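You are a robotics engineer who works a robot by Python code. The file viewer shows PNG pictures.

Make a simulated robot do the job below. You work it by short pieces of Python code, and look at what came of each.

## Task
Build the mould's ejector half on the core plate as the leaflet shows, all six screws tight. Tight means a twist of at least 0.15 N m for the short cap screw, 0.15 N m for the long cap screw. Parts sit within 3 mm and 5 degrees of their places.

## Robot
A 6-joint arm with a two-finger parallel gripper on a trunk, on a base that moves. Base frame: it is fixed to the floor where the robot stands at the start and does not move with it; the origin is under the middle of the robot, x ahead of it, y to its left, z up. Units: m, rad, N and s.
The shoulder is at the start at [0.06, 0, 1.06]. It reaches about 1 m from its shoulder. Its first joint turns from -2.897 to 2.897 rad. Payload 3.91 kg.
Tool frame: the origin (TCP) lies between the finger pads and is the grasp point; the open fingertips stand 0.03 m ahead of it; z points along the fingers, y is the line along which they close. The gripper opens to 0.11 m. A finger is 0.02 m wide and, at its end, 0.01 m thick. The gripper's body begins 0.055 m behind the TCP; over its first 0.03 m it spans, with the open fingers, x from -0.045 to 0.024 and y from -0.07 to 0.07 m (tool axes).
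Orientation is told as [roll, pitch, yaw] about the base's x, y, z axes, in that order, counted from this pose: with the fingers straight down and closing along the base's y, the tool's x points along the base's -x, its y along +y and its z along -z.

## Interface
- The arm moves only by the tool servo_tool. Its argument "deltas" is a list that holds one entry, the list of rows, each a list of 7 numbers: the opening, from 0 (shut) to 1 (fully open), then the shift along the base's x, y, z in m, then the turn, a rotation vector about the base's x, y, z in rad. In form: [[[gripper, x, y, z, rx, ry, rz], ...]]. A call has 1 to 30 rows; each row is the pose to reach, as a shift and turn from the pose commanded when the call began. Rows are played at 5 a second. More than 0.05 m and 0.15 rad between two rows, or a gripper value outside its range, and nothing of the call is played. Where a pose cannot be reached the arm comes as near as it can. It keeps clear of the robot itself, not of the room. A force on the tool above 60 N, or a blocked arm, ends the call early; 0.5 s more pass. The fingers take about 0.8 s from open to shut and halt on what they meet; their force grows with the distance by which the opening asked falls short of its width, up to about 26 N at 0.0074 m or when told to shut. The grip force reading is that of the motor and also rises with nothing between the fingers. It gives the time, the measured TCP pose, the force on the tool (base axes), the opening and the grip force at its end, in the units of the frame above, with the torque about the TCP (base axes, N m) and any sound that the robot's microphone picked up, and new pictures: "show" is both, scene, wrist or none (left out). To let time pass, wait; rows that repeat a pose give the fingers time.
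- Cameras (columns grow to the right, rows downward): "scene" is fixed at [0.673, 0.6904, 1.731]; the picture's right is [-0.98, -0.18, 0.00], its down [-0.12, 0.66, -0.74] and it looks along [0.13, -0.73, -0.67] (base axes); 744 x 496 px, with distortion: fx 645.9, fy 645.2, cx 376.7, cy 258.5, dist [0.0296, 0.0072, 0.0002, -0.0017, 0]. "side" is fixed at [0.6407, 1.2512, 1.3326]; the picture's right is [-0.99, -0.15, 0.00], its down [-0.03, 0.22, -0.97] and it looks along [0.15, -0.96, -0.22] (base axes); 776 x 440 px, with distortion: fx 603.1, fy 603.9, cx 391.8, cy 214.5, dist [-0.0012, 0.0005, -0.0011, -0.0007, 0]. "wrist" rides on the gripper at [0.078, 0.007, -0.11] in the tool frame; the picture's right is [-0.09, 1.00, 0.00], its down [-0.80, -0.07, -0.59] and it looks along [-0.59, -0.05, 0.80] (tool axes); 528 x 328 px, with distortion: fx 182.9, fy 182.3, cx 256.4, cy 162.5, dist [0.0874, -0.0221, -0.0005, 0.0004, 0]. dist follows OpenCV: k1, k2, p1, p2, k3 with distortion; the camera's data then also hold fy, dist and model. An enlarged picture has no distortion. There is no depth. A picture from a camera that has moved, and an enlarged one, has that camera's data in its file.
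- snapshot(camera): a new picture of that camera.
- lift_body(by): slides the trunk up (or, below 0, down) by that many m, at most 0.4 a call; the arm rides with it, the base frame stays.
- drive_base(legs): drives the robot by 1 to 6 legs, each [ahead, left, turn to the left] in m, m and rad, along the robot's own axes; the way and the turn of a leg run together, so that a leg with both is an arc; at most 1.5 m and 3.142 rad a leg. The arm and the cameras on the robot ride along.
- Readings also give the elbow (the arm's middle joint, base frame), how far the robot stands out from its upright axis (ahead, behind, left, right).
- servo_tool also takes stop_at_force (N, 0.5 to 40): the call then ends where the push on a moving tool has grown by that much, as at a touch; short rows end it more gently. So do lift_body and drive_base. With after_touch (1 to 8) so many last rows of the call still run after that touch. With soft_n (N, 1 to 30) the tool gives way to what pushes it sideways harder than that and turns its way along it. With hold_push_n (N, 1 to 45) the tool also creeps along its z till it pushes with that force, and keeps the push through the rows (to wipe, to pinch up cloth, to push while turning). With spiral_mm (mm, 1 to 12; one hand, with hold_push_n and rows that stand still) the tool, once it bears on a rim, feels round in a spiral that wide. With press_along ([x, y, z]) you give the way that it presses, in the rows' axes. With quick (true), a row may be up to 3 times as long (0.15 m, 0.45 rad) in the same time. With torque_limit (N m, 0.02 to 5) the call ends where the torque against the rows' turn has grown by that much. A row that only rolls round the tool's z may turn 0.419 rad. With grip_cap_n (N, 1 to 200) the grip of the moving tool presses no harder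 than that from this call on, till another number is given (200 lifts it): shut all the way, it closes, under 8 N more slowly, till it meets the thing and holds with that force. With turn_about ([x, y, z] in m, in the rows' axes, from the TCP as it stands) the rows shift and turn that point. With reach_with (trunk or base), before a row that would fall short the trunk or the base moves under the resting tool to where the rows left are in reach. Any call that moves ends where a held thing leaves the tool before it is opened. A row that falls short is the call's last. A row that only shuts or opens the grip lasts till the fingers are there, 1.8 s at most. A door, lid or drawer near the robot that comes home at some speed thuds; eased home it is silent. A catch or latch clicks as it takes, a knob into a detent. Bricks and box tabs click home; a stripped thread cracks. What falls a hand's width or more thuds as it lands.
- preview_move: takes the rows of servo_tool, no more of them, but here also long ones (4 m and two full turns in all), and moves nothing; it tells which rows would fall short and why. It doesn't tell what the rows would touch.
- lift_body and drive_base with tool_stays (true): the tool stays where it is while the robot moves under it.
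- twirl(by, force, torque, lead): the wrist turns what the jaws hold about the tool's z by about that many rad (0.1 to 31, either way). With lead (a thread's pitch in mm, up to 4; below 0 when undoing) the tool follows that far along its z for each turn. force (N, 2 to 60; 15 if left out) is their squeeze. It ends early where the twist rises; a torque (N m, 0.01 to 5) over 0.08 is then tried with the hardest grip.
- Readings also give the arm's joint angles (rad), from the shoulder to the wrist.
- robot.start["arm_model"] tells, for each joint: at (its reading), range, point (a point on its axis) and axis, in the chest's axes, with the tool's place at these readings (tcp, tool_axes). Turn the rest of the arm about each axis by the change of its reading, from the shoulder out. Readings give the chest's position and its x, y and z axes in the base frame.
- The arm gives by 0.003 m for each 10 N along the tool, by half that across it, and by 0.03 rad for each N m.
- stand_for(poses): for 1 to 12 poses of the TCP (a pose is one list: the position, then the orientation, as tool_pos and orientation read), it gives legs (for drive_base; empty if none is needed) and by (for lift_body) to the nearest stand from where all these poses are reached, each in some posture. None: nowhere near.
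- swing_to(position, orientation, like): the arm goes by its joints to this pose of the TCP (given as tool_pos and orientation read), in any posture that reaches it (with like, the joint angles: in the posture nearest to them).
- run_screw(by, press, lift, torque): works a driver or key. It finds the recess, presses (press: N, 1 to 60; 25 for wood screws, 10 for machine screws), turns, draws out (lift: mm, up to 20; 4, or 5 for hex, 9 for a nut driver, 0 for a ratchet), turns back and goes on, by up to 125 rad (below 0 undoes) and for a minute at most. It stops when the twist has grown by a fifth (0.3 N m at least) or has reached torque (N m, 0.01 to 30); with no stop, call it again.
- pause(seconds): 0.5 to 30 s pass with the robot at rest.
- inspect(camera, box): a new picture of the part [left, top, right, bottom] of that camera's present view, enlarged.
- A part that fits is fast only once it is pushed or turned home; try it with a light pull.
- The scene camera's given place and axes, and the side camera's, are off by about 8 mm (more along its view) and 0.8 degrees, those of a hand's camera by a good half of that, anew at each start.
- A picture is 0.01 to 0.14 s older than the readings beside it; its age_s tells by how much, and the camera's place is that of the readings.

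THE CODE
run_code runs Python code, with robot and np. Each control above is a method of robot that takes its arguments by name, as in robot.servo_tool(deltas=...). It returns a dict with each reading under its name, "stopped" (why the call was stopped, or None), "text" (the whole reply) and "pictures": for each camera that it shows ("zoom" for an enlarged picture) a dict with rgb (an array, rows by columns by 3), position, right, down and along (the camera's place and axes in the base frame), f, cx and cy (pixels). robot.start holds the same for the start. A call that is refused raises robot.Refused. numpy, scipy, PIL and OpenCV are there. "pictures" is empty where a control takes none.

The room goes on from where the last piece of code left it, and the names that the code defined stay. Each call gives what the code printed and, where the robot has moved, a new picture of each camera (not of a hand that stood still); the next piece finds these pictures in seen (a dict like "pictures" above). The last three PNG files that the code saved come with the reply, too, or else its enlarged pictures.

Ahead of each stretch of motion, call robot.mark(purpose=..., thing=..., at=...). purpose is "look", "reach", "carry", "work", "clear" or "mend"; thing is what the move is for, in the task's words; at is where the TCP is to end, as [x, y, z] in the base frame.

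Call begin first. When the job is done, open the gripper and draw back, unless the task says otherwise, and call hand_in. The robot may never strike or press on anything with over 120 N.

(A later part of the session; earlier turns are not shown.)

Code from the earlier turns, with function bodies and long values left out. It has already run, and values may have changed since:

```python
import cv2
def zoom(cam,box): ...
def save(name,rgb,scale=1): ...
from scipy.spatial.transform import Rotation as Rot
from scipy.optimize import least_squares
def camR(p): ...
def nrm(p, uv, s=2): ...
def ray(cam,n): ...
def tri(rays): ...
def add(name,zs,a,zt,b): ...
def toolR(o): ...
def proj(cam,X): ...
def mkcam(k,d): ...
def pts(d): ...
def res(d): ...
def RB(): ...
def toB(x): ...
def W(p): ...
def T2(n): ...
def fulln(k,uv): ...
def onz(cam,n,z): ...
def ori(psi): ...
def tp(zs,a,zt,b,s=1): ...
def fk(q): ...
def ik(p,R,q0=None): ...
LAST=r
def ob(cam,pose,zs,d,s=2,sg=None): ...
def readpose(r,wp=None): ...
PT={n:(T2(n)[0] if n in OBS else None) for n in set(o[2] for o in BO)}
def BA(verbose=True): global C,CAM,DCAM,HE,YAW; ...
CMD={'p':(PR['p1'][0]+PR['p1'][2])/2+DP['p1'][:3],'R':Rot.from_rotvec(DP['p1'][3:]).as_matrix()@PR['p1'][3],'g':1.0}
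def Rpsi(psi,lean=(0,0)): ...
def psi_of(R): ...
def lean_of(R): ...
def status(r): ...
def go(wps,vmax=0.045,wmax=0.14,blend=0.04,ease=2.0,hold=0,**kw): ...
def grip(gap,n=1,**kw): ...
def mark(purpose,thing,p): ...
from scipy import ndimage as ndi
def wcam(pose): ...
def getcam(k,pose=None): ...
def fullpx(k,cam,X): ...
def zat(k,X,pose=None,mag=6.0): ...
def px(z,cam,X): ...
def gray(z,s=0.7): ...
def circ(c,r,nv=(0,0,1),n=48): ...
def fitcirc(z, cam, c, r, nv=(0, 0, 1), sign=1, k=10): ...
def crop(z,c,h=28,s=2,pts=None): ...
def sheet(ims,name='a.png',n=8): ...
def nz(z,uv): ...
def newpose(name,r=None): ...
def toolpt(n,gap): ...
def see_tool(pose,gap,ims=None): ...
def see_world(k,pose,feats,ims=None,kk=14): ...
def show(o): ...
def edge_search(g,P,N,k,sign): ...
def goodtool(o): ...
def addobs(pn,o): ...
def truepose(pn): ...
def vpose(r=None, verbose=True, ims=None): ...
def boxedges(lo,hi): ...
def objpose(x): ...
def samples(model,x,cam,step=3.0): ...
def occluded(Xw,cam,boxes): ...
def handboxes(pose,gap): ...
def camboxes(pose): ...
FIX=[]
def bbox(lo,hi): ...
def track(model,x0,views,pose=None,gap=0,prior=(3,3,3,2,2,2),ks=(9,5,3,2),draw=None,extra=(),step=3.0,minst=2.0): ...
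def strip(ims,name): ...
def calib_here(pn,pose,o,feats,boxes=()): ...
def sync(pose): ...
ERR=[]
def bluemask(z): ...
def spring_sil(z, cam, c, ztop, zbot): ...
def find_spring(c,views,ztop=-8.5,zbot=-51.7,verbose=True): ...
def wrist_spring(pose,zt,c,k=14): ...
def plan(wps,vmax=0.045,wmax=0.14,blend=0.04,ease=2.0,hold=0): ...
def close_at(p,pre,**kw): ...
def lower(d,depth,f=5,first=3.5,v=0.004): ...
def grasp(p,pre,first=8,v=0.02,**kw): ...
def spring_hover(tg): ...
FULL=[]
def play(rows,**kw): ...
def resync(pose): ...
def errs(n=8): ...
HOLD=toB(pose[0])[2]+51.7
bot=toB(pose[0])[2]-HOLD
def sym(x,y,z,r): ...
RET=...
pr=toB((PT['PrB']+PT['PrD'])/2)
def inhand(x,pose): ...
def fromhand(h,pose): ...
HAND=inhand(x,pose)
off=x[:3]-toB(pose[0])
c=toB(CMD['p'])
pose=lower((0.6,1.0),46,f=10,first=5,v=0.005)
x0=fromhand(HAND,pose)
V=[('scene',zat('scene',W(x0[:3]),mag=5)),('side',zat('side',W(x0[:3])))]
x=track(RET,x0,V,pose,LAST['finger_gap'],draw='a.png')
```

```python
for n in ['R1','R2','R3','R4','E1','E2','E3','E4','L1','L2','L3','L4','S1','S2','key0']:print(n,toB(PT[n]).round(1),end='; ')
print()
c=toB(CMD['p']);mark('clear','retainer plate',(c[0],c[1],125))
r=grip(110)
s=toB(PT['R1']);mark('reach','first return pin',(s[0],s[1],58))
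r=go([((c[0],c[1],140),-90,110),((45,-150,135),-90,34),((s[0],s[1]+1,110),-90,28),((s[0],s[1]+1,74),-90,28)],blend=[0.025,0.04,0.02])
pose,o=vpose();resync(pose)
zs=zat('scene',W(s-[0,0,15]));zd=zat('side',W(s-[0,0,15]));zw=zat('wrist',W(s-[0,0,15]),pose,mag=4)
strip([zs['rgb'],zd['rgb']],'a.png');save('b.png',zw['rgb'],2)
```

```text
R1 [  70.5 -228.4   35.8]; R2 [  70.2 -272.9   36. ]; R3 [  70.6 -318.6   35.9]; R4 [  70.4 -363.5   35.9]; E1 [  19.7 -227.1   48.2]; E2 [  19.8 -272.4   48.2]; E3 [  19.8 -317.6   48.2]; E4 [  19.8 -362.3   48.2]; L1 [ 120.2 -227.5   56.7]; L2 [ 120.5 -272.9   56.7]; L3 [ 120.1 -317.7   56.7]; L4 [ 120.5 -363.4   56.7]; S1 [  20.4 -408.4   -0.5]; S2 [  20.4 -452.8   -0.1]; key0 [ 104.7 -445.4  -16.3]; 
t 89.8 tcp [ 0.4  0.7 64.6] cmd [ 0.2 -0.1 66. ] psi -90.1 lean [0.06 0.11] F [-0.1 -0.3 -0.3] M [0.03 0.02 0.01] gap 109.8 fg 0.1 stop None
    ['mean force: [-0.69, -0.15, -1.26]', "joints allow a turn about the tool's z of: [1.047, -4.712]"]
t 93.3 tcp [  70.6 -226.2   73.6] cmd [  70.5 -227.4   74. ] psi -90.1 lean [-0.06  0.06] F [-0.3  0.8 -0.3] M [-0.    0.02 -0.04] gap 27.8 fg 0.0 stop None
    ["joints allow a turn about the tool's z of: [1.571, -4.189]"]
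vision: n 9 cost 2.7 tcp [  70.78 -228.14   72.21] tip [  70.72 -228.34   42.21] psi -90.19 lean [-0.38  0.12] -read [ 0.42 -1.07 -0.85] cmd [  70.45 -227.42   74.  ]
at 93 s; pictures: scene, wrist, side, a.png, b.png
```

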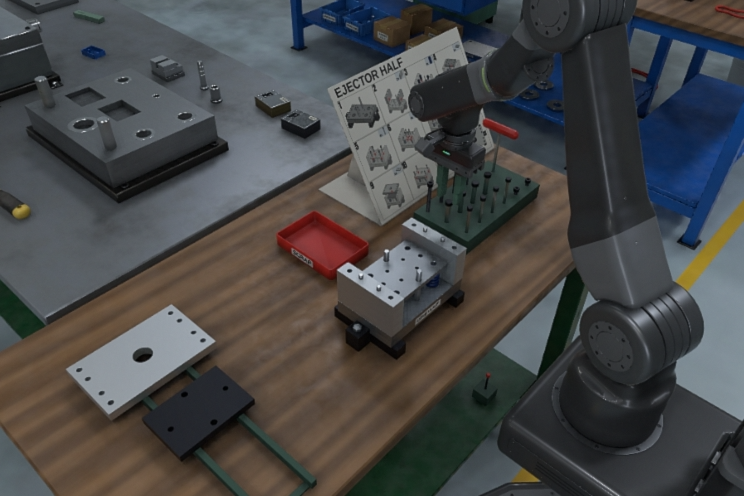

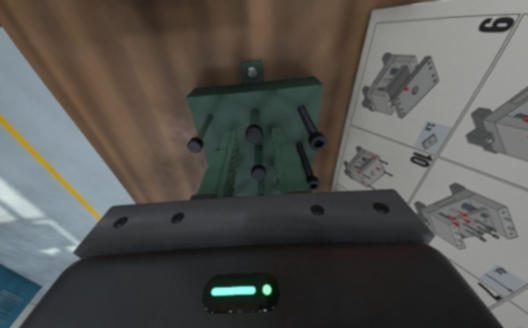

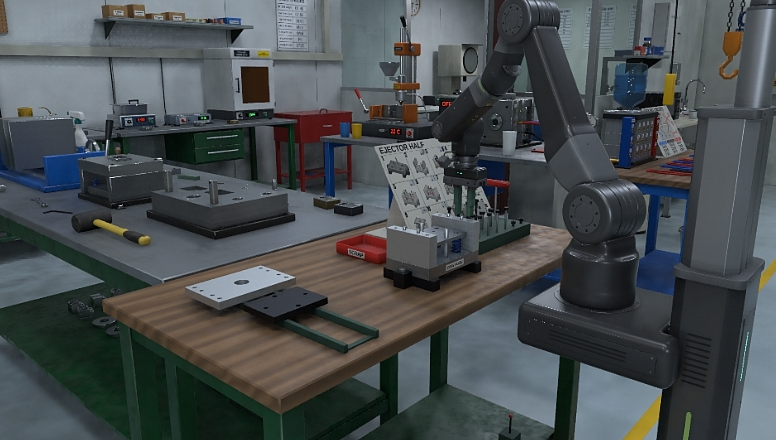

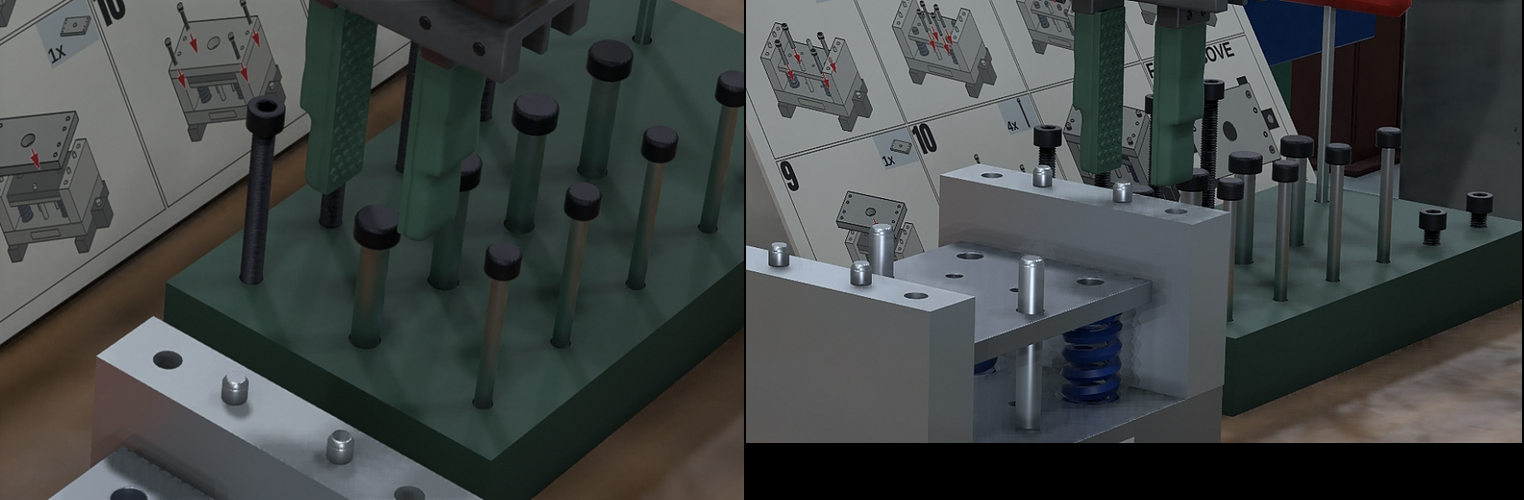

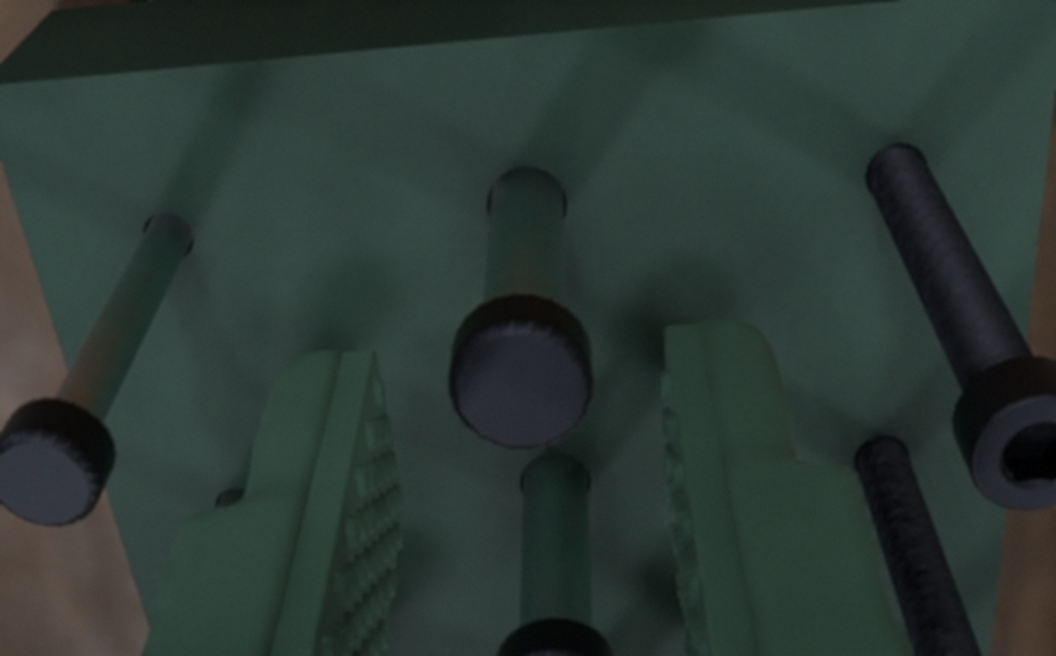

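```python
def csearch(z,P,N,k):
    if 'cs' not in z: z['cs']=[ndi.gaussian_filter(np.sqrt(z['rgb'][...,i].astype(float)+4)*16,0.8) for i in range(3)]
    s=np.arange(-k,k+0.01,0.25);Q=P[:,None]+N[:,None]*s[None,:,None]
    G=np.sqrt(sum((ndi.gaussian_filter1d(ndi.map_coordinates(g,[Q[...,1],Q[...,0]],order=1,mode='nearest'),2,axis=1,order=1)*4)**2 for g in z['cs'])/3)
    j=G.argmax(1);jj=np.clip(j,1,len(s)-2);i=np.arange(len(P));a,b,c=G[i,jj-1],G[i,jj],G[i,jj+1]
    return s[jj]+0.25*np.clip(0.5*(a-c)/(a-2*b+c-1e-9),-1,1),np.where(j==jj,G[i,j],0)
def pinsamples(dim,o,parts):
    # origin: underside of head. dim: rh,h,rs,L
    rh,h,rs,L=dim;d=o[:2]/np.linalg.norm(o[:2]);e=np.array([-d[1],d[0]]);D=np.linalg.norm(o[:2]);S=[];T=[]
    def arc(r,z,a0,a1,n):
        for a in np.radians(np.linspace(a0,a1,n)):S.append(np.r_[r*(np.cos(a)*d+np.sin(a)*e),z]);T.append(np.r_[-np.sin(a)*d+np.cos(a)*e,0])
    def side(r,zs):
        sa=r/D;ca=np.sqrt(1-sa*sa)
        for s in(1,-1):
            for zz in zs:S.append(np.r_[r*(s*ca*e+sa*d),zz]);T.append(np.array([0,0,1.]))
    if 'h' in parts: arc(rh,h-0.5,105,255,14);arc(rh,0,-75,75,14);side(rh,np.linspace(1,h-1.5,5))
    if 's' in parts: side(rs,np.arange(-rh*1.5-4,-L+2,-2.0)[:NS[0]])
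    if 't' in parts: arc(rs-0.5,-L,-50,50,9)
    return np.array(S),np.array(T)
NS=[100]
def trackpin(dim,x0,views,pose,parts='h',free=(),prior=(2,2,2,1,1),ks=(7,4,2.5,2),draw=None,extra=(),zmin=-99,gap=None,quiet=False):
    gap=LAST['finger_gap'] if gap is None else gap
    y=np.r_[x0[:5],dim].astype(float);y0=y.copy();pri=np.r_[prior,[1 if i in free else 1e-3 for i in range(4)]]
    if 3 in free:pri[8]=5
    def geo(y,cam,o):
        p,R=objpose(np.r_[y[:5],0]);S,T=pinsamples(np.r_[y[5:8],y0[8]],o,parts)
        if 't' in parts:S[-9:,2]=-y[8]
        return p+S@R.T/1000,T@R.T
    for k in ks:
        M=[]
        for kc,z in views:
            cam=getcam(kc,pose);p,R=objpose(np.r_[y[:5],0]);o=R.T@(cam[0]-p)*1000;Xw,T=geo(y,cam,o)
            P=px(z,cam,Xw);Tt=px(z,cam,Xw+T*1e-4)-P;N=np.c_[Tt[:,1],-Tt[:,0]];N/=np.linalg.norm(N,axis=1)[:,None]+1e-12
            H,Wd=z['rgb'].shape[:2];ok=(P[:,0]>k+2)&(P[:,1]>k+2)&(P[:,0]<Wd-k-3)&(P[:,1]<H-k-3)&(toB(Xw)[:,2]>zmin)
            ok&=~occluded(Xw,cam,[bbox(*b) for b in list(FIX)+list(extra)]+handboxes(pose,gap)+(camboxes(pose) if kc!='wrist' else []))
            off,st=csearch(z,P,N,k);ok&=st>2.5
            M.append((cam,z,o,ok,P+N*off[:,None],N,np.minimum(st/10,1)))
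        def f(y):return np.concatenate([(((px(z,cam,geo(y,cam,o)[0])-Q)*N).sum(1)*w)[ok]/(0.15*k+0.2) for cam,z,o,ok,Q,N,w in M])
        def ff(y):e=f(y);return np.r_[np.sign(e)*np.sqrt(np.log1p(e*e)),(y-y0)/pri]
        s=least_squares(ff,y,x_scale=np.minimum(pri,0.1));y=s.x
    sd=np.sqrt(np.diag(np.linalg.inv(s.jac.T@s.jac)));e=f(y);p,R=objpose(np.r_[y[:5],0]);tip=toB(p+R@[0,0,-y[8]/1000])
    if not quiet:print('pin',y[:5].round(2),'sd',sd[:5].round(2),'dim',y[5:].round(2),'tip',tip.round(2),'n',[int(m[3].sum()) for m in M],'inl',round(float((np.abs(e)<1.5).mean()),2))
    if draw:
        ims=[]
        for cam,z,o,ok,Q,N,w in M:
            P=px(z,cam,geo(y,cam,o)[0]);im=np.clip(255*(z['rgb']/255.)**0.7,0,255).astype(np.uint8).copy()
            for a,q,n in zip(P[ok],Q[ok],N[ok]):cv2.circle(im,(int(round(a[0]*8)),int(round(a[1]*8))),4,(0,255,0) if abs((a-q)@n)<0.8 else (255,0,0),-1,cv2.LINE_AA,3)
            cx=int(np.clip(P[:,0].mean(),150,im.shape[1]-150));ims.append(im[:,cx-150:cx+150])
        strip(ims,draw)
    return y,tip
V=[('scene',zs),('side',zd),('wrist',zw)]
y,_=trackpin((7.5,8,5,73),[70.5,-228.4,28,0,0],V,pose,'h',free=(0,1),prior=(2,2,2,.3,.3),draw='a.png')
for n,dim in(('R3',(7.5,8,5,73)),('R4',(7.5,8,5,73)),('E3',(6,8,3,85)),('E4',(6,8,3,85)),('S1',(6.5,8,4,20)),('S2',(6.5,8,4,20)),('L1',(6.5,8,4,95))):
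    q=toB(PT[n]);print(n,end=' ');trackpin(dim,[q[0],q[1],q[2]-8,0,0],[(k,zat(k,PT[n])) for k in('scene','side')],pose,'hs' if n[0]!='S' else 'h',free=(0,1,2),prior=(2,2,2,.3,.3),zmin=-12)
```

```text
pin [  69.75 -227.95   28.63   -0.14   -0.02] sd [0.03 0.07 0.1  0.29 0.28] dim [ 7.79  7.79  5.   73.  ] tip [  69.77 -228.13  -44.37] n [24, 15, 37] inl 0.91
R3 pin [  70.09 -318.18   28.27    0.15   -0.09] sd [0.12 0.19 0.12 0.26 0.17] dim [ 7.78  5.5   4.95 73.  ] tip [  70.2  -317.98  -44.73] n [53, 64] inl 0.83
R4 pin [  69.94 -363.09   28.39   -0.06   -0.16] sd [0.1  0.17 0.11 0.26 0.17] dim [ 7.78  7.91  4.87 73.  ] tip [  70.15 -363.16  -44.61] n [64, 64] inl 0.88
E3 Traceback (most recent call last):
  File "code42", line 55, in <module>
    q=toB(PT[n]);print(n,end=' ');trackpin(dim,[q[0],q[1],q[2]-8,0,0],[(k,zat(k,PT[n])) for k in('scene','side')],pose,'hs' if n[0]!='S' else 'h',free=(0,1,2),prior=(2,2,2,.3,.3),zmin=-12)
                                  ~~~~~~~~^^^^^^^^^^^^^^^^^^^^^^^^^^^^^^^^^^^^^^^^^^^^^^^^^^^^^^^^^^^^^^^^^^^^^^^^^^^^^^^^^^^^^^^^^^^^^^^^^^^^^^^^^^^^^^^^^^^^^^^^^^^^^^^^^^^^^^^^^^^^^^^^^^
  File "code42", line 41, in trackpin
    s=least_squares(ff,y,x_scale=np.minimum(pri,0.1));y=s.x
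  File "code42", line 40, in ff
    def ff(y):e=f(y);return np.r_[np.sign(e)*np.sqrt(np.log1p(e*e)),(y-y0)/pri]
                ~^^^
  File "code42", line 39, in f
    def f(y):return np.concatenate([(((px(z,cam,geo(y,cam,o)[0])-Q)*N).sum(1)*w)[ok]/(0.15*k+0.2) for cam,z,o,ok,Q,N,w in M])
                                       ~~~~~~~~~~~~~~~~~~~~~~~~~^~
ValueError: operands could not be broadcast together with shapes (110,2) (108,2)
at 93 s; pictures: a.png
```

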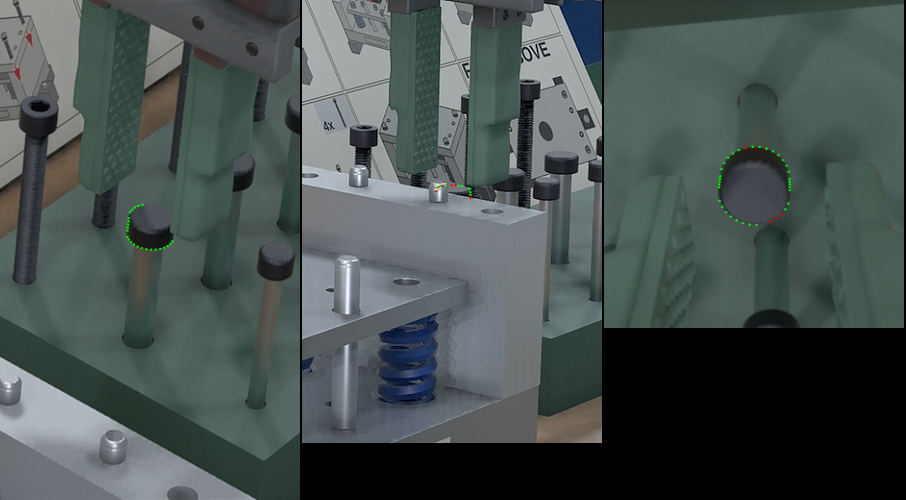

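```python
def pinsamples(dim,o,parts):
    rh,h,rs,L=dim;d=o[:2]/np.linalg.norm(o[:2]);e=np.array([-d[1],d[0]]);D=np.linalg.norm(o[:2]);S=[];T=[]
    def arc(r,z,a0,a1,n):
        for a in np.radians(np.linspace(a0,a1,n)):S.append(np.r_[r*(np.cos(a)*d+np.sin(a)*e),z]);T.append(np.r_[-np.sin(a)*d+np.cos(a)*e,0])
    def side(r,zs):
        sa=r/D;ca=np.sqrt(1-sa*sa)
        for s in(1,-1):
            for zz in zs:S.append(np.r_[r*(s*ca*e+sa*d),zz]);T.append(np.array([0,0,1.]))
    if 'h' in parts: arc(rh,h-0.5,105,255,14);arc(rh,0,-75,75,14);side(rh,np.linspace(1,h-1.5,5))
    if 's' in parts: side(rs,np.arange(-7,-L+2,-1.5))
    if 't' in parts: arc(rs-0.5,-L,-50,50,9)
    return np.array(S),np.array(T)
for n,dim in(('E3',(6,8,3,85)),('E4',(6,8,3,85)),('S1',(6.5,8,4,20)),('S2',(6.5,8,4,20)),('L1',(6.5,8,4,95))):
    q=toB(PT[n]);print(n,end=' ');trackpin(dim,[q[0],q[1],q[2]-8,0,0],[(k,zat(k,PT[n])) for k in('scene','side')],pose,'hs' if n[0]!='S' else 'h',free=(0,1,2),prior=(2,2,2,.3,.3),zmin=-12)
V=[('scene',zat('scene',W((0,0,47)),mag=5)),('side',zat('side',W((0,0,47))))]
RX=track(RET,[0.2,-0.3,37.9,0,0,0],V,pose,LAST['finger_gap'])
def rethole(x,y):
    p,R=objpose(RX);return toB(p+R@np.array([x,y,9])/1000)
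RD=[7.8,7.8,4.95,73]
pose=grasp((69.95,-228.05,58.4),24,first=4,v=0.012)
y,_=trackpin(RD,[69.8,-228,28.4,0,0],[('scene',zat('scene',PT['R1'])),('wrist',zat('wrist',PT['R1'],pose,mag=4))],pose,'hs',zmin=-12,prior=(2,2,.3,.5,.5))
HAND=inhand(np.r_[y[:5],0],pose);print('in hand',HAND[0]*1e3)
tg=rethole(30.1,-50.1);print(tg)
c=toB(CMD['p']);hz=c[2]-y[2]+RD[3]
mark('carry','first return pin',(tg[0],tg[1],47+c[2]-y[2]))
r=go([((c[0],c[1],hz+100),-90,None),((tg[0],tg[1]-1,hz+100),-90,None),((tg[0],tg[1]-1,hz+55),-90,None)],blend=[0.035,0.02],ease=3)
pose,o=vpose();resync(pose)
def pin_hover(dim,pose,free=(),draw='a.png'):
    x0=fromhand(HAND,pose);m=W(x0[:3]-[0,0,dim[3]*0.55])
    V=[('scene',zat('scene',m)),('side',zat('side',m)),('wrist',zat('wrist',m+[0,0,0.01],pose,mag=4))]
    print('pred',x0.round(2));return trackpin(dim,x0,V,pose,'hst',free=free,prior=(1,1,1,2,2),draw=draw,ks=(9,6,4,2.5,2))
y,tip=pin_hover(RD,pose,free=(3,))
```

```text
E3 pin [  19.98 -318.     40.4     0.05   -0.05] sd [0.11 0.19 0.12 0.26 0.16] dim [ 5.76  8.11  2.92 85.  ] tip [  20.05 -317.93  -44.6 ] n [93, 99] inl 0.95
E4 pin [  19.7  -362.76   40.48    0.11   -0.01] sd [0.1  0.18 0.13 0.26 0.15] dim [ 5.64  8.24  2.93 85.  ] tip [  19.73 -362.59  -44.52] n [100, 98] inl 0.94
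S1 pin [  19.87 -407.91   -8.08   -0.      0.  ] sd [0.13 0.23 0.12 0.3  0.29] dim [ 6.37  6.15  4.   20.  ] tip [  19.87 -407.91  -28.08] n [36, 38] inl 0.85
S2 pin [  19.47 -452.3    -7.71    0.01    0.03] sd [0.13 0.24 0.12 0.29 0.29] dim [ 6.33  6.33  4.   20.  ] tip [  19.46 -452.3   -27.71] n [35, 38] inl 0.82
L1 pin [ 119.78 -227.51   49.3    -0.01    0.01] sd [0.14 0.2  0.11 0.24 0.18] dim [ 6.35  6.26  3.89 95.  ] tip [ 119.76 -227.53  -45.7 ] n [107, 51] inl 0.88
track [ 0.07  0.01 38.    0.12 -0.13  0.08] sd [0.03 0.04 0.04 0.03 0.03 0.03] n [353, 235] inl 0.93
t 94.9 tcp [  71.1 -227.4   59.5] cmd [  69.9 -228.1   58.4] psi -90.0 lean [0.17 0.06] F [-0.7 -0.3  0.3] M [0.   0.   0.01] gap 14.9 fg 26.0 stop None
    ["joints allow a turn about the tool's z of: [1.571, -4.189]"]
vision: n 9 cost 0.9 tcp [  70.42 -227.78   59.32] tip [  70.37 -227.79   29.32] psi -89.93 lean [-0.02  0.08] -read [-0.2  -0.3   0.01] cmd [  69.95 -228.05   58.4 ]
pin [  70.32 -227.51   28.36   -0.09    0.01] sd [0.03 0.07 0.11 0.23 0.13] dim [ 7.8   7.8   4.95 73.  ] tip [  70.31 -227.62  -44.64] n [49, 57] inl 0.95
in hand [ 0.279  -0.0524 30.9626]
[ 30.2161 -50.065   46.9571]
t 98.2 tcp [ 29.5 -48.5 159.8] cmd [ 30.2 -51.1 159. ] psi -90.0 lean [0.17 0.06] F [-0.2 -0.2 -0.8] M [ 0.04 -0.01 -0.01] gap 14.9 fg 25.4 stop None
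    ["joints allow a turn about the tool's z of: [1.222, -4.712]"]
vision: n 10 cost 6.3 tcp [ 29.19 -49.56 161.42] tip [ 29.15 -49.56 131.42] psi -90.02 lean [-0.01  0.07] -read [ 0.26 -0.63  0.86] cmd [ 30.22 -51.06 158.96]
pred [ 29.1  -49.28 130.45  -0.08  -0.01  -0.09]
pin [ 29.13 -49.03 130.66  -0.48   0.23] sd [0.03 0.05 0.07 0.07 0.04] dim [ 7.8   7.8   4.95 74.01] tip [ 28.83 -49.65  56.65] n [97, 97, 103] inl 0.94
at 98 s; pictures: scene, wrist, side, a.png
```

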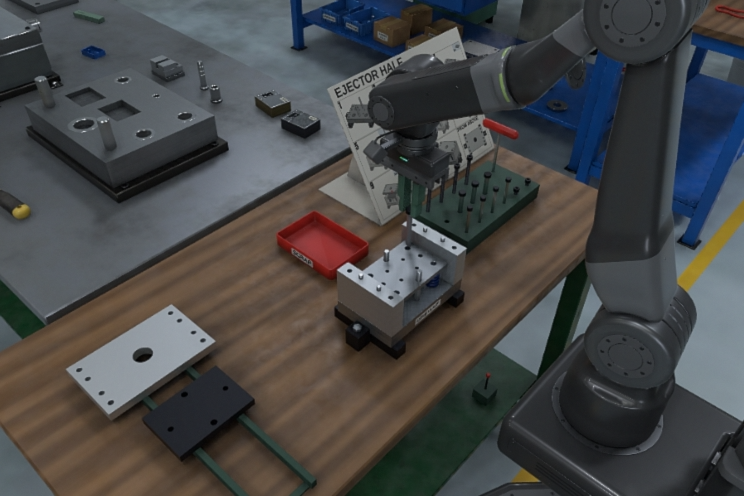

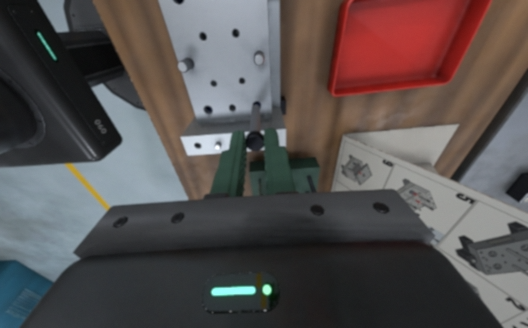

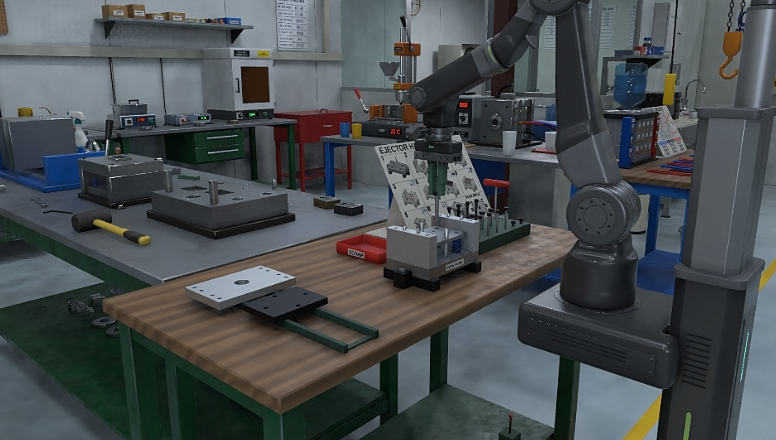

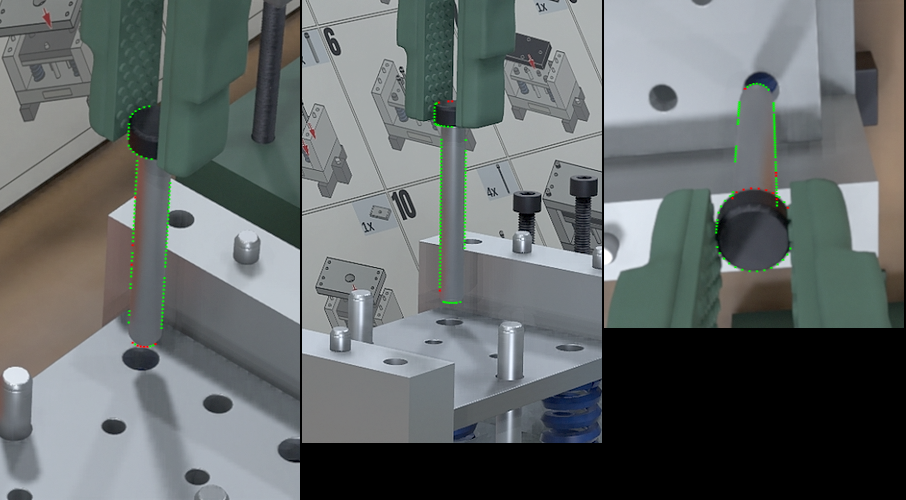

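```python
def feed(y,tip,tg,f=6,gain=0.85,over=1.5,first=5):
    c=toB(CMD['p']);d=(tg[:2]-tip[:2]);d=d-np.sign(d)*np.minimum(np.abs(d)*(1-gain),0.4);d2=d+(tip[:2]-y[:2]);depth=y[2]-tg[2]+over;h=tip[2]-tg[2]
    r=go([((c[0]+d[0],c[1]+d[1],c[2]-min(first,h*0.55)),None,None),((c[0]+d[0],c[1]+d[1],c[2]-h-4),None,None),((c[0]+d2[0],c[1]+d2[1],c[2]-h-30),None,None),((c[0]+d2[0],c[1]+d2[1],c[2]-depth),None,None)],vmax=0.005,blend=0.001,ease=0,stop_at_force=f)
    pose,o=vpose();resync(pose);x=fromhand(HAND,pose);print('head underside',x[:3].round(2),'above seat',round(x[2]-tg[2],2));return pose,x[2]-tg[2]
HAND=inhand(np.r_[y[:5],0],pose);RD[3]=73.8
pose,rem=feed(y,tip,tg)
strip([zat(k,W(tg))['rgb'] for k in('scene','side')],'a.png')
```

```text
t 102.5 tcp [ 29.6 -49.2  76.7] cmd [ 29.6 -49.2  76.7] psi -90.0 lean [0.06 0.06] F [ 1.1 -0.7  0.5] M [-0.05 -0.04  0.04] gap 14.9 fg 25.8 stop stopped in row 18: the force on the tool changed by as much as was asked; the commanded pose now lies on the row's line, as far along as the tool got
    ["joints allow a turn about the tool's z of: [1.222, -4.712]", "stopped in row 18: the force on the tool changed by as much as was asked; the commanded pose now lies on the row's line, as far along as the tool got"]
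vision: n 9 cost 1.8 tcp [ 29.95 -50.21  78.05] tip [ 29.96 -50.2   48.05] psi -89.99 lean [ 0.02 -0.01] -read [-0.23 -0.33  0.52] cmd [ 29.58 -49.21  76.74]
head underside [ 29.93 -49.67  47.29] above seat 0.33
at 102 s; pictures: scene, wrist, side, a.png
```

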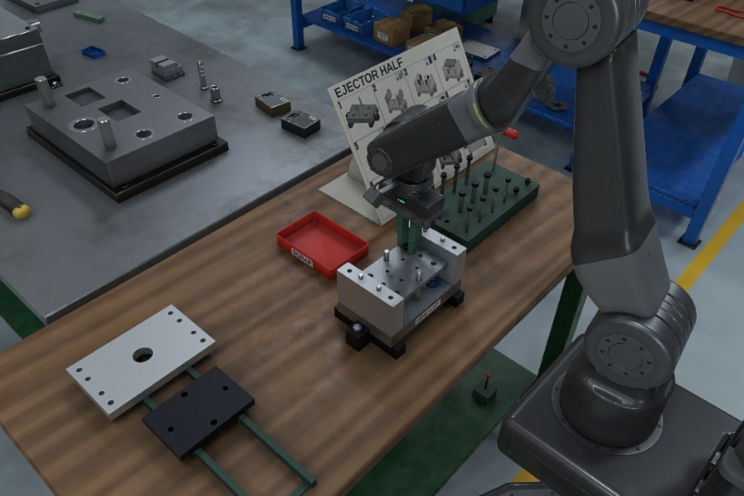

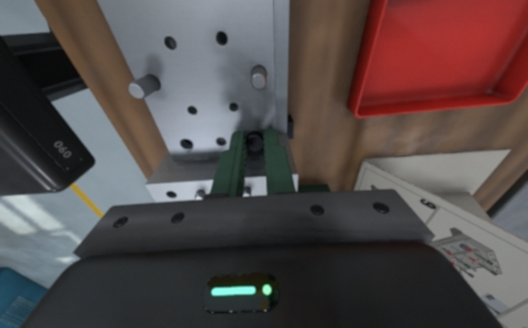

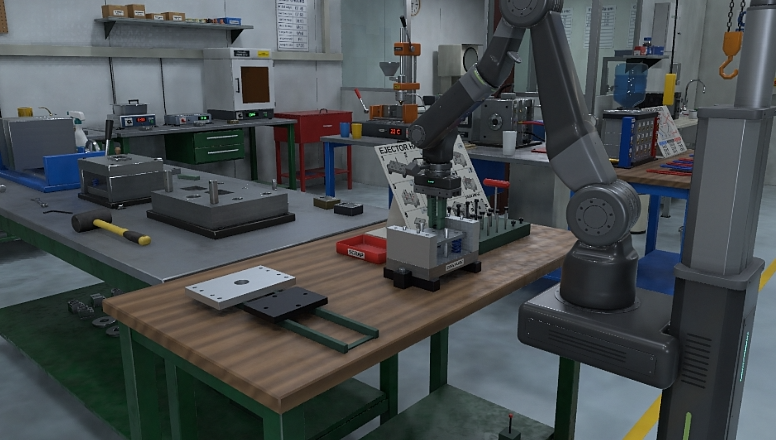

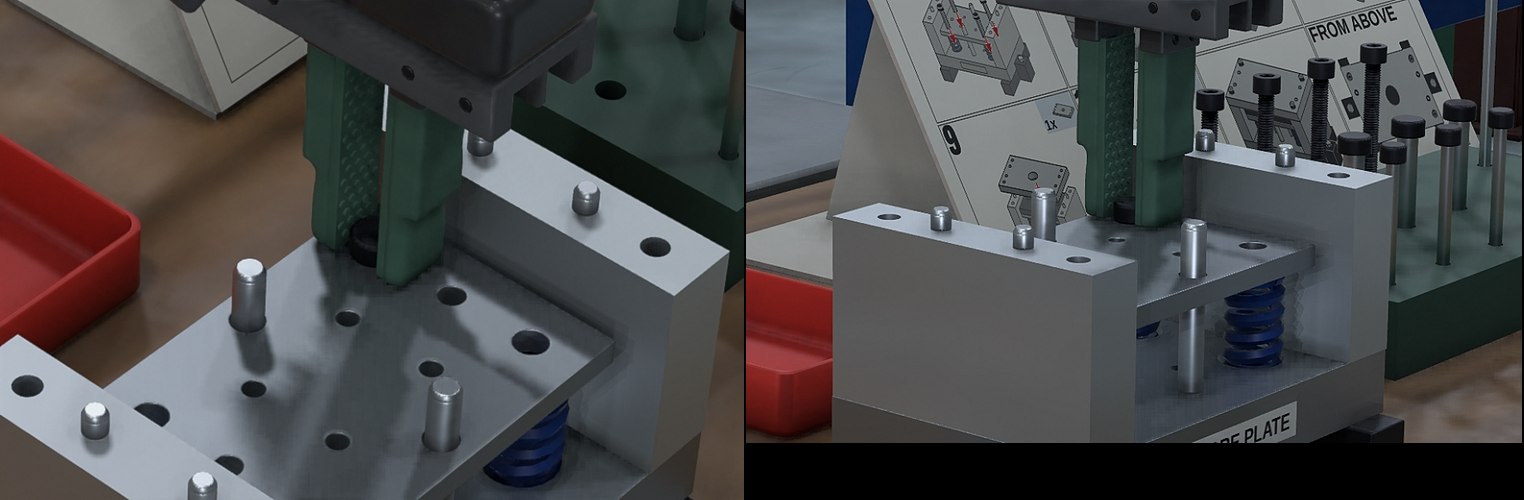

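```python
ED=[5.75,7.8,2.93,85.5];LD=[6.4,7.6,3.9,95];SD=[6.4,7.6,3.9,20]
ZU=dict(R=28.4,E=40.4,L=49.2,S=-8.0)
def to_pin(name,label,prev,dim,gap,rel=None,zsafe=135,psi=-90,via=None):
    c=toB(CMD['p'])
    if prev:
        mark('clear',prev,(c[0],c[1],zsafe));grip(rel or gap)
    s=toB(PT[name])+[-0.4,0.3,0];zu=ZU[name[0]];mark('reach',label,(s[0],s[1],zu+30))
    wp=[((c[0],c[1],zsafe),None,rel or gap)]+(via or [])+[((s[0],s[1],max(zsafe-12,zu+70)),psi,gap),((s[0],s[1],zu+45),psi,gap)]
    go(wp,blend=[0.025]+[0.04]*len(via or [])+[0.03])
    pose,o=vpose();resync(pose);m=W((s[0],s[1],zu-5))
    V=[('scene',zat('scene',m)),('side',zat('side',m)),('wrist',zat('wrist',m,pose,mag=4))]
    y,_=trackpin(dim,[s[0],s[1],zu,0,0],V,pose,'hs' if name[0]!='S' else 'h',zmin=-12,prior=(1,1,.3,.3,.3),draw='b.png')
    assert np.linalg.norm(y[:2]-s[:2])<1.5
    return pose,y
def take_pin(y,dim,label,tg,gap,ztop=100,hov=8,dz=0,psi=-90,parts='hs'):
    global HAND
    c=toB(CMD['p']);d=y[:2]-c[:2];d=d-np.sign(d)*np.minimum(np.abs(d)*0.15,0.4)
    pose=grasp((c[0]+d[0],c[1]+d[1],y[2]+29.3+dz),gap,first=4,v=0.012)
    assert abs(LAST['finger_gap']*1e3-2*dim[0]+0.5)<1.6,'nothing held'
    m=W(y[:3]-[0,0,5]);y,_=trackpin(dim,y[:5],[('scene',zat('scene',m)),('wrist',zat('wrist',m,pose,mag=4))],pose,parts,zmin=-12,prior=(1,1,.3,.5,.5))
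    HAND=inhand(np.r_[y[:5],0],pose);print('in hand',HAND[0]*1e3)
    c=toB(CMD['p']);hz=c[2]-y[2]+dim[3];mark('carry',label,(tg[0],tg[1],tg[2]+c[2]-y[2]))
    t=tg[:2]+[0.5,-1.2]
    go([((c[0],c[1],hz+ztop),None,None),((t[0],t[1],hz+ztop),psi,None),((t[0],t[1],hz+tg[2]+hov),psi,None)],blend=[0.035,0.02],ease=3)
    pose,o=vpose();resync(pose);return pose
pose,y=to_pin('R2','second return pin','first return pin',RD,28,rel=26)
tg=rethole(-30.1,-50.1)
pose=take_pin(y,RD,'second return pin',tg,24)
y,tip=pin_hover(RD,pose);HAND=inhand(np.r_[y[:5],0],pose);print(tg)
```

```text
t 103.2 tcp [ 29.1 -49.4  76.6] cmd [ 30.  -50.2  78. ] psi -90.0 lean [0.06 0.06] F [-0.3  0.1 -0.4] M [ 0.01 -0.01  0.02] gap 25.7 fg 0.2 stop None
    ['mean force: [-0.08, -0.8, 0.07]', "joints allow a turn about the tool's z of: [1.222, -4.712]"]
t 105.9 tcp [  69.4 -274.6   73. ] cmd [  69.8 -272.6   73.4] psi -90.2 lean [-0.06  0.4 ] F [0.5 0.4 0. ] M [ 0.03  0.02 -0.01] gap 27.8 fg 0.0 stop None
    ["joints allow a turn about the tool's z of: [1.745, -4.189]"]
vision: n 9 cost 0.4 tcp [  68.43 -275.27   73.29] tip [  68.32 -275.41   43.29] psi -90.1 lean [-0.28  0.2 ] -read [-0.38 -0.01  0.04] cmd [  69.79 -272.57   73.4 ]
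pin [  69.92 -273.02   28.48   -0.2    -0.41] sd [0.02 0.05 0.06 0.2  0.13] dim [ 7.8   7.8   4.95 73.8 ] tip [  70.44 -273.28  -45.32] n [71, 41, 48] inl 0.94
t 107.3 tcp [  71.5 -272.    57.1] cmd [  69.7 -273.4   57.8] psi -90.0 lean [0.23 0.29] F [ 0.5 -0.5  1.4] M [0.02 0.   0.03] gap 14.8 fg 25.9 stop None
    ["joints allow a turn about the tool's z of: [1.745, -4.189]"]
vision: n 9 cost 0.5 tcp [  71.46 -272.02   57.47] tip [  71.36 -271.93   27.47] psi -90.0 lean [0.17 0.19] -read [-0.23  0.04  0.03] cmd [  69.7  -273.36   57.78]
pin [  71.26 -272.96   28.39   -0.25    0.72] sd [0.04 0.07 0.11 0.3  0.19] dim [ 7.8   7.8   4.95 73.8 ] tip [  70.33 -273.28  -45.4 ] n [50, 34] inl 0.96
in hand [-1.0309 -0.1059 29.0751]
t 110.9 tcp [-28.  -50.8 159.3] cmd [-29.5 -51.3 157.7] psi -90.0 lean [0.11 0.29] F [-0.6 -0.4 -0.5] M [ 0.01  0.02 -0.01] gap 14.8 fg 25.7 stop None
    ["joints allow a turn about the tool's z of: [1.222, -4.712]"]
vision: n 9 cost 1.2 tcp [-28.57 -50.59 159.05] tip [-28.71 -50.54 129.05] psi -89.98 lean [0.09 0.26] -read [-0.36 -0.19 -0.45] cmd [-29.48 -51.35 157.7 ]
pred [-28.81 -51.57 129.97  -0.33   0.79   0.02]
pin [-28.78 -51.25 130.13   0.23   0.94] sd [0.03 0.04 0.05 0.05 0.04] dim [ 7.8   7.8   4.95 73.8 ] tip [-30.   -50.96  56.34] n [94, 84, 88] inl 0.94
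[-29.9837 -50.147   46.8198]
at 111 s; pictures: scene, wrist, side, b.png, a.png
```

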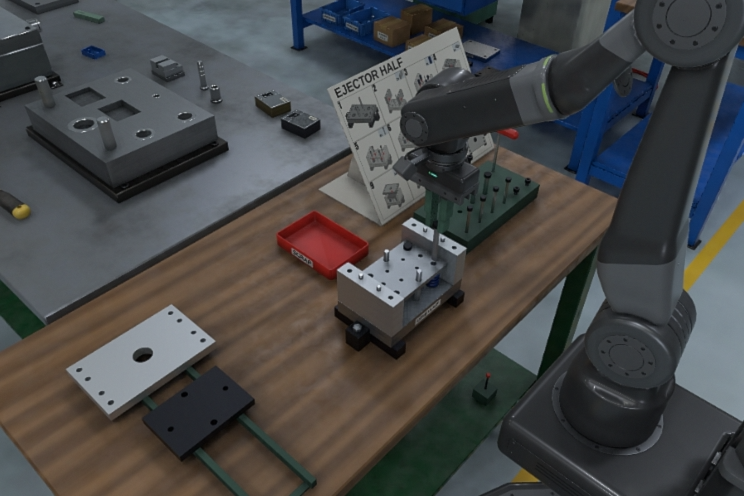

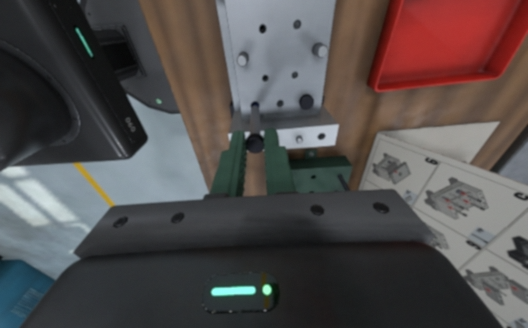

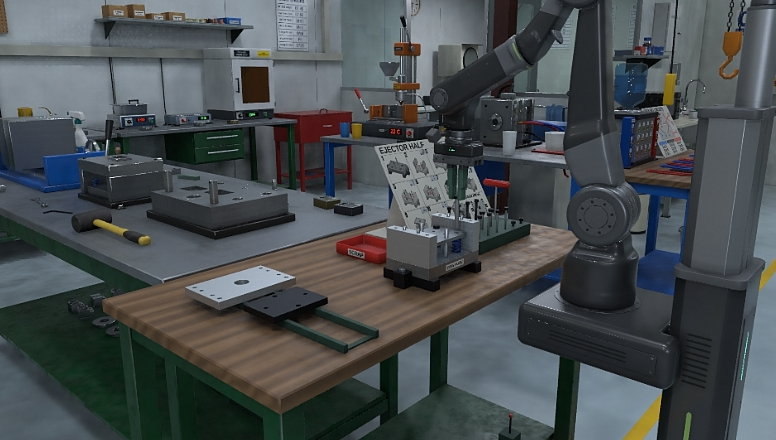

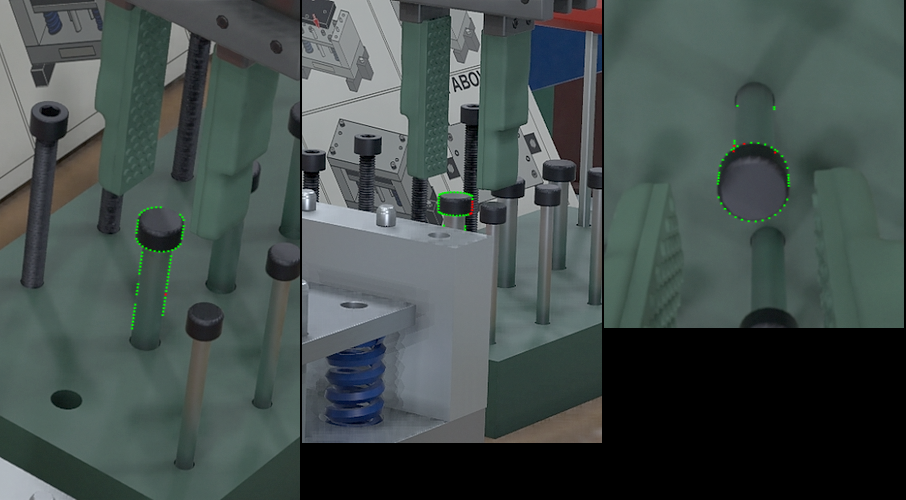

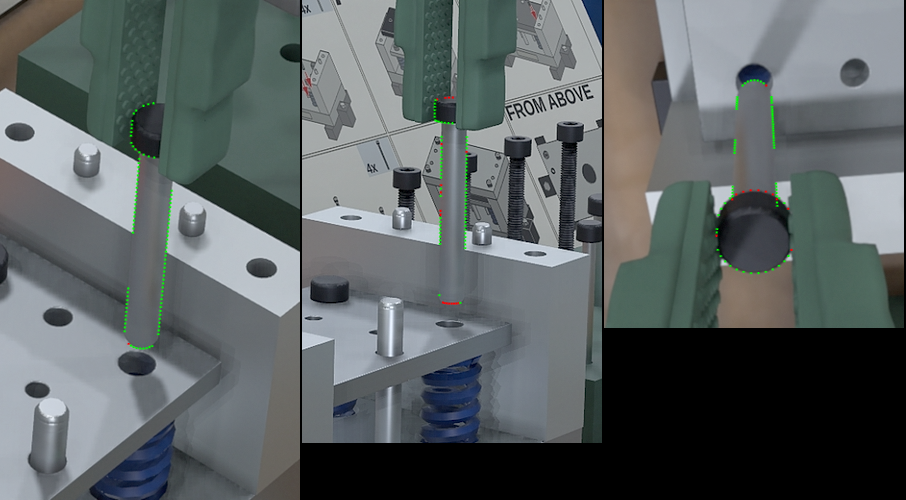

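```python
def resync(pose,g=None):
    if g is None: g=1.0 if LAST['stopped'] else 0.65
    ERR.append((toB(CMD['p']),toB(pose[0])));CMD['p']=CMD['p']+g*(pose[0]-CMD['p']);MEAS[:]=[pose]
    if FULL:FULL[-1]['vis']=pose[0].copy()
MEAS=[pose]
def feed(y,tip,tg,f=6,over=1.5,first=5,seat=None,bias=(0.3,0)):
    pose=MEAS[0];dR=Rot.from_rotvec(RB()@np.radians([-y[3],-y[4],0])).as_matrix()
    if np.hypot(y[3],y[4])<0.3:dR=np.eye(3)
    Rn=dR@CMD['R'];rel=(dR@(pose[0]-W(tip)))@RB()*1000   # tcp relative to the tip once plumb
    seat=tg[2] if seat is None else seat
    h=tip[2]-tg[2];xy=tg[:2]+rel[:2]+bias;z0=tip[2]+rel[2]
    go([((xy[0],xy[1],z0-min(first,h*0.55)),Rn,None),((xy[0],xy[1],z0-(y[2]-seat)-over),Rn,None)],vmax=0.005,blend=0.001,ease=0,stop_at_force=f)
    CMD['R']=Rn
    pose,o=vpose();resync(pose,1.0);x=fromhand(HAND,pose);print('head underside',x[:3].round(2),'above seat',round(x[2]-seat,2));return pose,x[2]-seat
def take_pin(y,dim,label,tg,gap,ztop=100,hov=8,dz=0,psi=-90,parts='hs'):
    global HAND
    pose=grasp((y[0],y[1],y[2]+29.3+dz),gap,first=4,v=0.012)
    assert abs(LAST['finger_gap']*1e3-2*dim[0]+0.5)<1.6,'nothing held'
    m=W(y[:3]-[0,0,5]);y,_=trackpin(dim,y[:5],[('scene',zat('scene',m)),('wrist',zat('wrist',m,pose,mag=4))],pose,parts,zmin=-12,prior=(1,1,.3,.5,.5))
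    HAND=inhand(np.r_[y[:5],0],pose);print('in hand',HAND[0]*1e3)
    c=toB(CMD['p']);hz=c[2]-y[2]+dim[3];mark('carry',label,(tg[0],tg[1],tg[2]+c[2]-y[2]))
    t=tg[:2]+[0,-1.2]
    go([((c[0],c[1],hz+ztop),None,None),((t[0],t[1],hz+ztop),psi,None),((t[0],t[1],hz+tg[2]+hov),psi,None)],blend=[0.035,0.02],ease=3)
    pose,o=vpose();resync(pose);return pose
def to_pin(name,label,prev,dim,gap,rel=None,zsafe=135,psi=-90,via=None):
    c=toB(CMD['p'])
    if prev:
        mark('clear',prev,(c[0],c[1],zsafe));grip(rel or gap)
    s=toB(PT[name])+[-0.4,0.3,0];zu=ZU[name[0]];mark('reach',label,(s[0],s[1],zu+30))
    wp=[((c[0],c[1],zsafe),None,rel or gap)]+(via or [])+[((s[0]+.6,s[1]+1.2,max(zsafe-12,zu+70)),psi,gap),((s[0]+.6,s[1]+1.2,zu+45),psi,gap)]
    go(wp,blend=[0.025]+[0.04]*len(via or [])+[0.03],ease=3)
    pose,o=vpose();resync(pose);m=W((s[0],s[1],zu-5))
    V=[('scene',zat('scene',m)),('side',zat('side',m)),('wrist',zat('wrist',m,pose,mag=4))]
    y,_=trackpin(dim,[s[0],s[1],zu,0,0],V,pose,'hs' if name[0]!='S' else 'h',zmin=-12,prior=(1,1,.3,.3,.3))
    assert np.linalg.norm(y[:2]-s[:2])<1.5
    return pose,y
pose,rem=feed(y,tip,tg)
assert rem<2.0
pose,y=to_pin('R3','third return pin','second return pin',RD,28,rel=26)
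tg=rethole(30.1,50.1)
pose=take_pin(y,RD,'third return pin',tg,24)
y,tip=pin_hover(RD,pose);HAND=inhand(np.r_[y[:5],0],pose);print(tg)
```

```text
t 115.2 tcp [-31.1 -48.9  78.1] cmd [-31.1 -48.9  78.1] psi -90.0 lean [-0.11 -0.86] F [ 1.4  1.1 -1.3] M [ 0.08 -0.03 -0.02] gap 14.8 fg 25.4 stop stopped in row 18: the force on the tool changed by as much as was asked; the commanded pose now lies on the row's line, as far along as the tool got
    ["joints allow a turn about the tool's z of: [1.222, -4.712]", "stopped in row 18: the force on the tool changed by as much as was asked; the commanded pose now lies on the row's line, as far along as the tool got"]
vision: n 9 cost 1.5 tcp [-31.6  -49.44  77.67] tip [-31.16 -49.55  47.67] psi -89.99 lean [-0.22 -0.83] -read [ 0.25 -0.21 -0.33] cmd [-31.12 -48.87  78.14]
head underside [-31.26 -50.26  48.75] above seat 1.93
t 116.3 tcp [-32.9 -48.2  77.3] cmd [-31.6 -49.4  77.7] psi -90.0 lean [-0.23 -0.57] F [-0.3 -0.7  0.9] M [ 0.01 -0.    0.01] gap 25.7 fg 0.0 stop None
    ['mean force: [0.55, -0.42, 0.97]', "joints allow a turn about the tool's z of: [1.222, -4.712]"]
t 120.3 tcp [  72.3 -315.8   74.4] cmd [  70.8 -317.1   73.4] psi -89.9 lean [0.11 0.17] F [-0.1  0.3  0. ] M [-0.01  0.03 -0.01] gap 28.0 fg 0.1 stop None
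    ["joints allow a turn about the tool's z of: [1.745, -4.014]"]
vision: n 9 cost 1.3 tcp [  72.31 -315.91   74.15] tip [  72.2  -315.87   44.15] psi -89.97 lean [0.08 0.23] -read [ 0.08  0.07 -0.41] cmd [  70.83 -317.09   73.4 ]
pin [  69.92 -318.     28.49    0.05   -0.29] sd [0.02 0.05 0.06 0.2  0.12] dim [ 7.8   7.8   4.95 73.8 ] tip [  70.29 -317.94  -45.31] n [62, 84, 50] inl 0.9
t 121.7 tcp [  68.3 -317.4   57.7] cmd [  69.9 -318.    57.8] psi -89.9 lean [-0.    0.17] F [-0.5  0.2  0. ] M [-0.03  0.01  0.01] gap 15.1 fg 26.3 stop None
    ["joints allow a turn about the tool's z of: [1.745, -4.014]"]
vision: n 9 cost 1.2 tcp [  68.63 -318.85   57.99] tip [  68.54 -318.87   27.99] psi -90.04 lean [-0.02  0.18] -read [ 0.   -0.63 -0.23] cmd [  69.92 -318.     57.79]
pin [  68.6  -317.63   28.54    0.01   -1.08] sd [0.03 0.06 0.1  0.24 0.13] dim [ 7.8   7.8   4.95 73.8 ] tip [  69.99 -317.62  -45.25] n [55, 50] inl 0.96
in hand [ 1.236   0.0565 29.4562]
t 126.5 tcp [ 29.1  49.5 158.3] cmd [ 30.1  48.9 158.4] psi -89.9 lean [-0.    0.29] F [ 0.2 -0.6 -0.9] M [ 0.01  0.01 -0.03] gap 15.1 fg 25.9 stop None
    ["joints allow a turn about the tool's z of: [1.047, -4.887]"]
vision: n 10 cost 0.9 tcp [ 29.55  49.41 157.85] tip [ 29.44  49.39 127.85] psi -89.96 lean [-0.03  0.22] -read [0.42 0.08 0.02] cmd [ 30.08  48.93 158.36]
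pred [ 29.49  50.62 128.39  -0.01  -1.04   0.08]
pin [ 29.46  50.71 128.38  -0.18  -0.99] sd [0.02 0.03 0.05 0.04 0.03] dim [ 7.8   7.8   4.95 73.8 ] tip [30.74 50.48 54.6 ] n [103, 95, 126] inl 0.94
[30.0791 50.1347 47.1712]
at 127 s; pictures: scene, wrist, side, a.png
```

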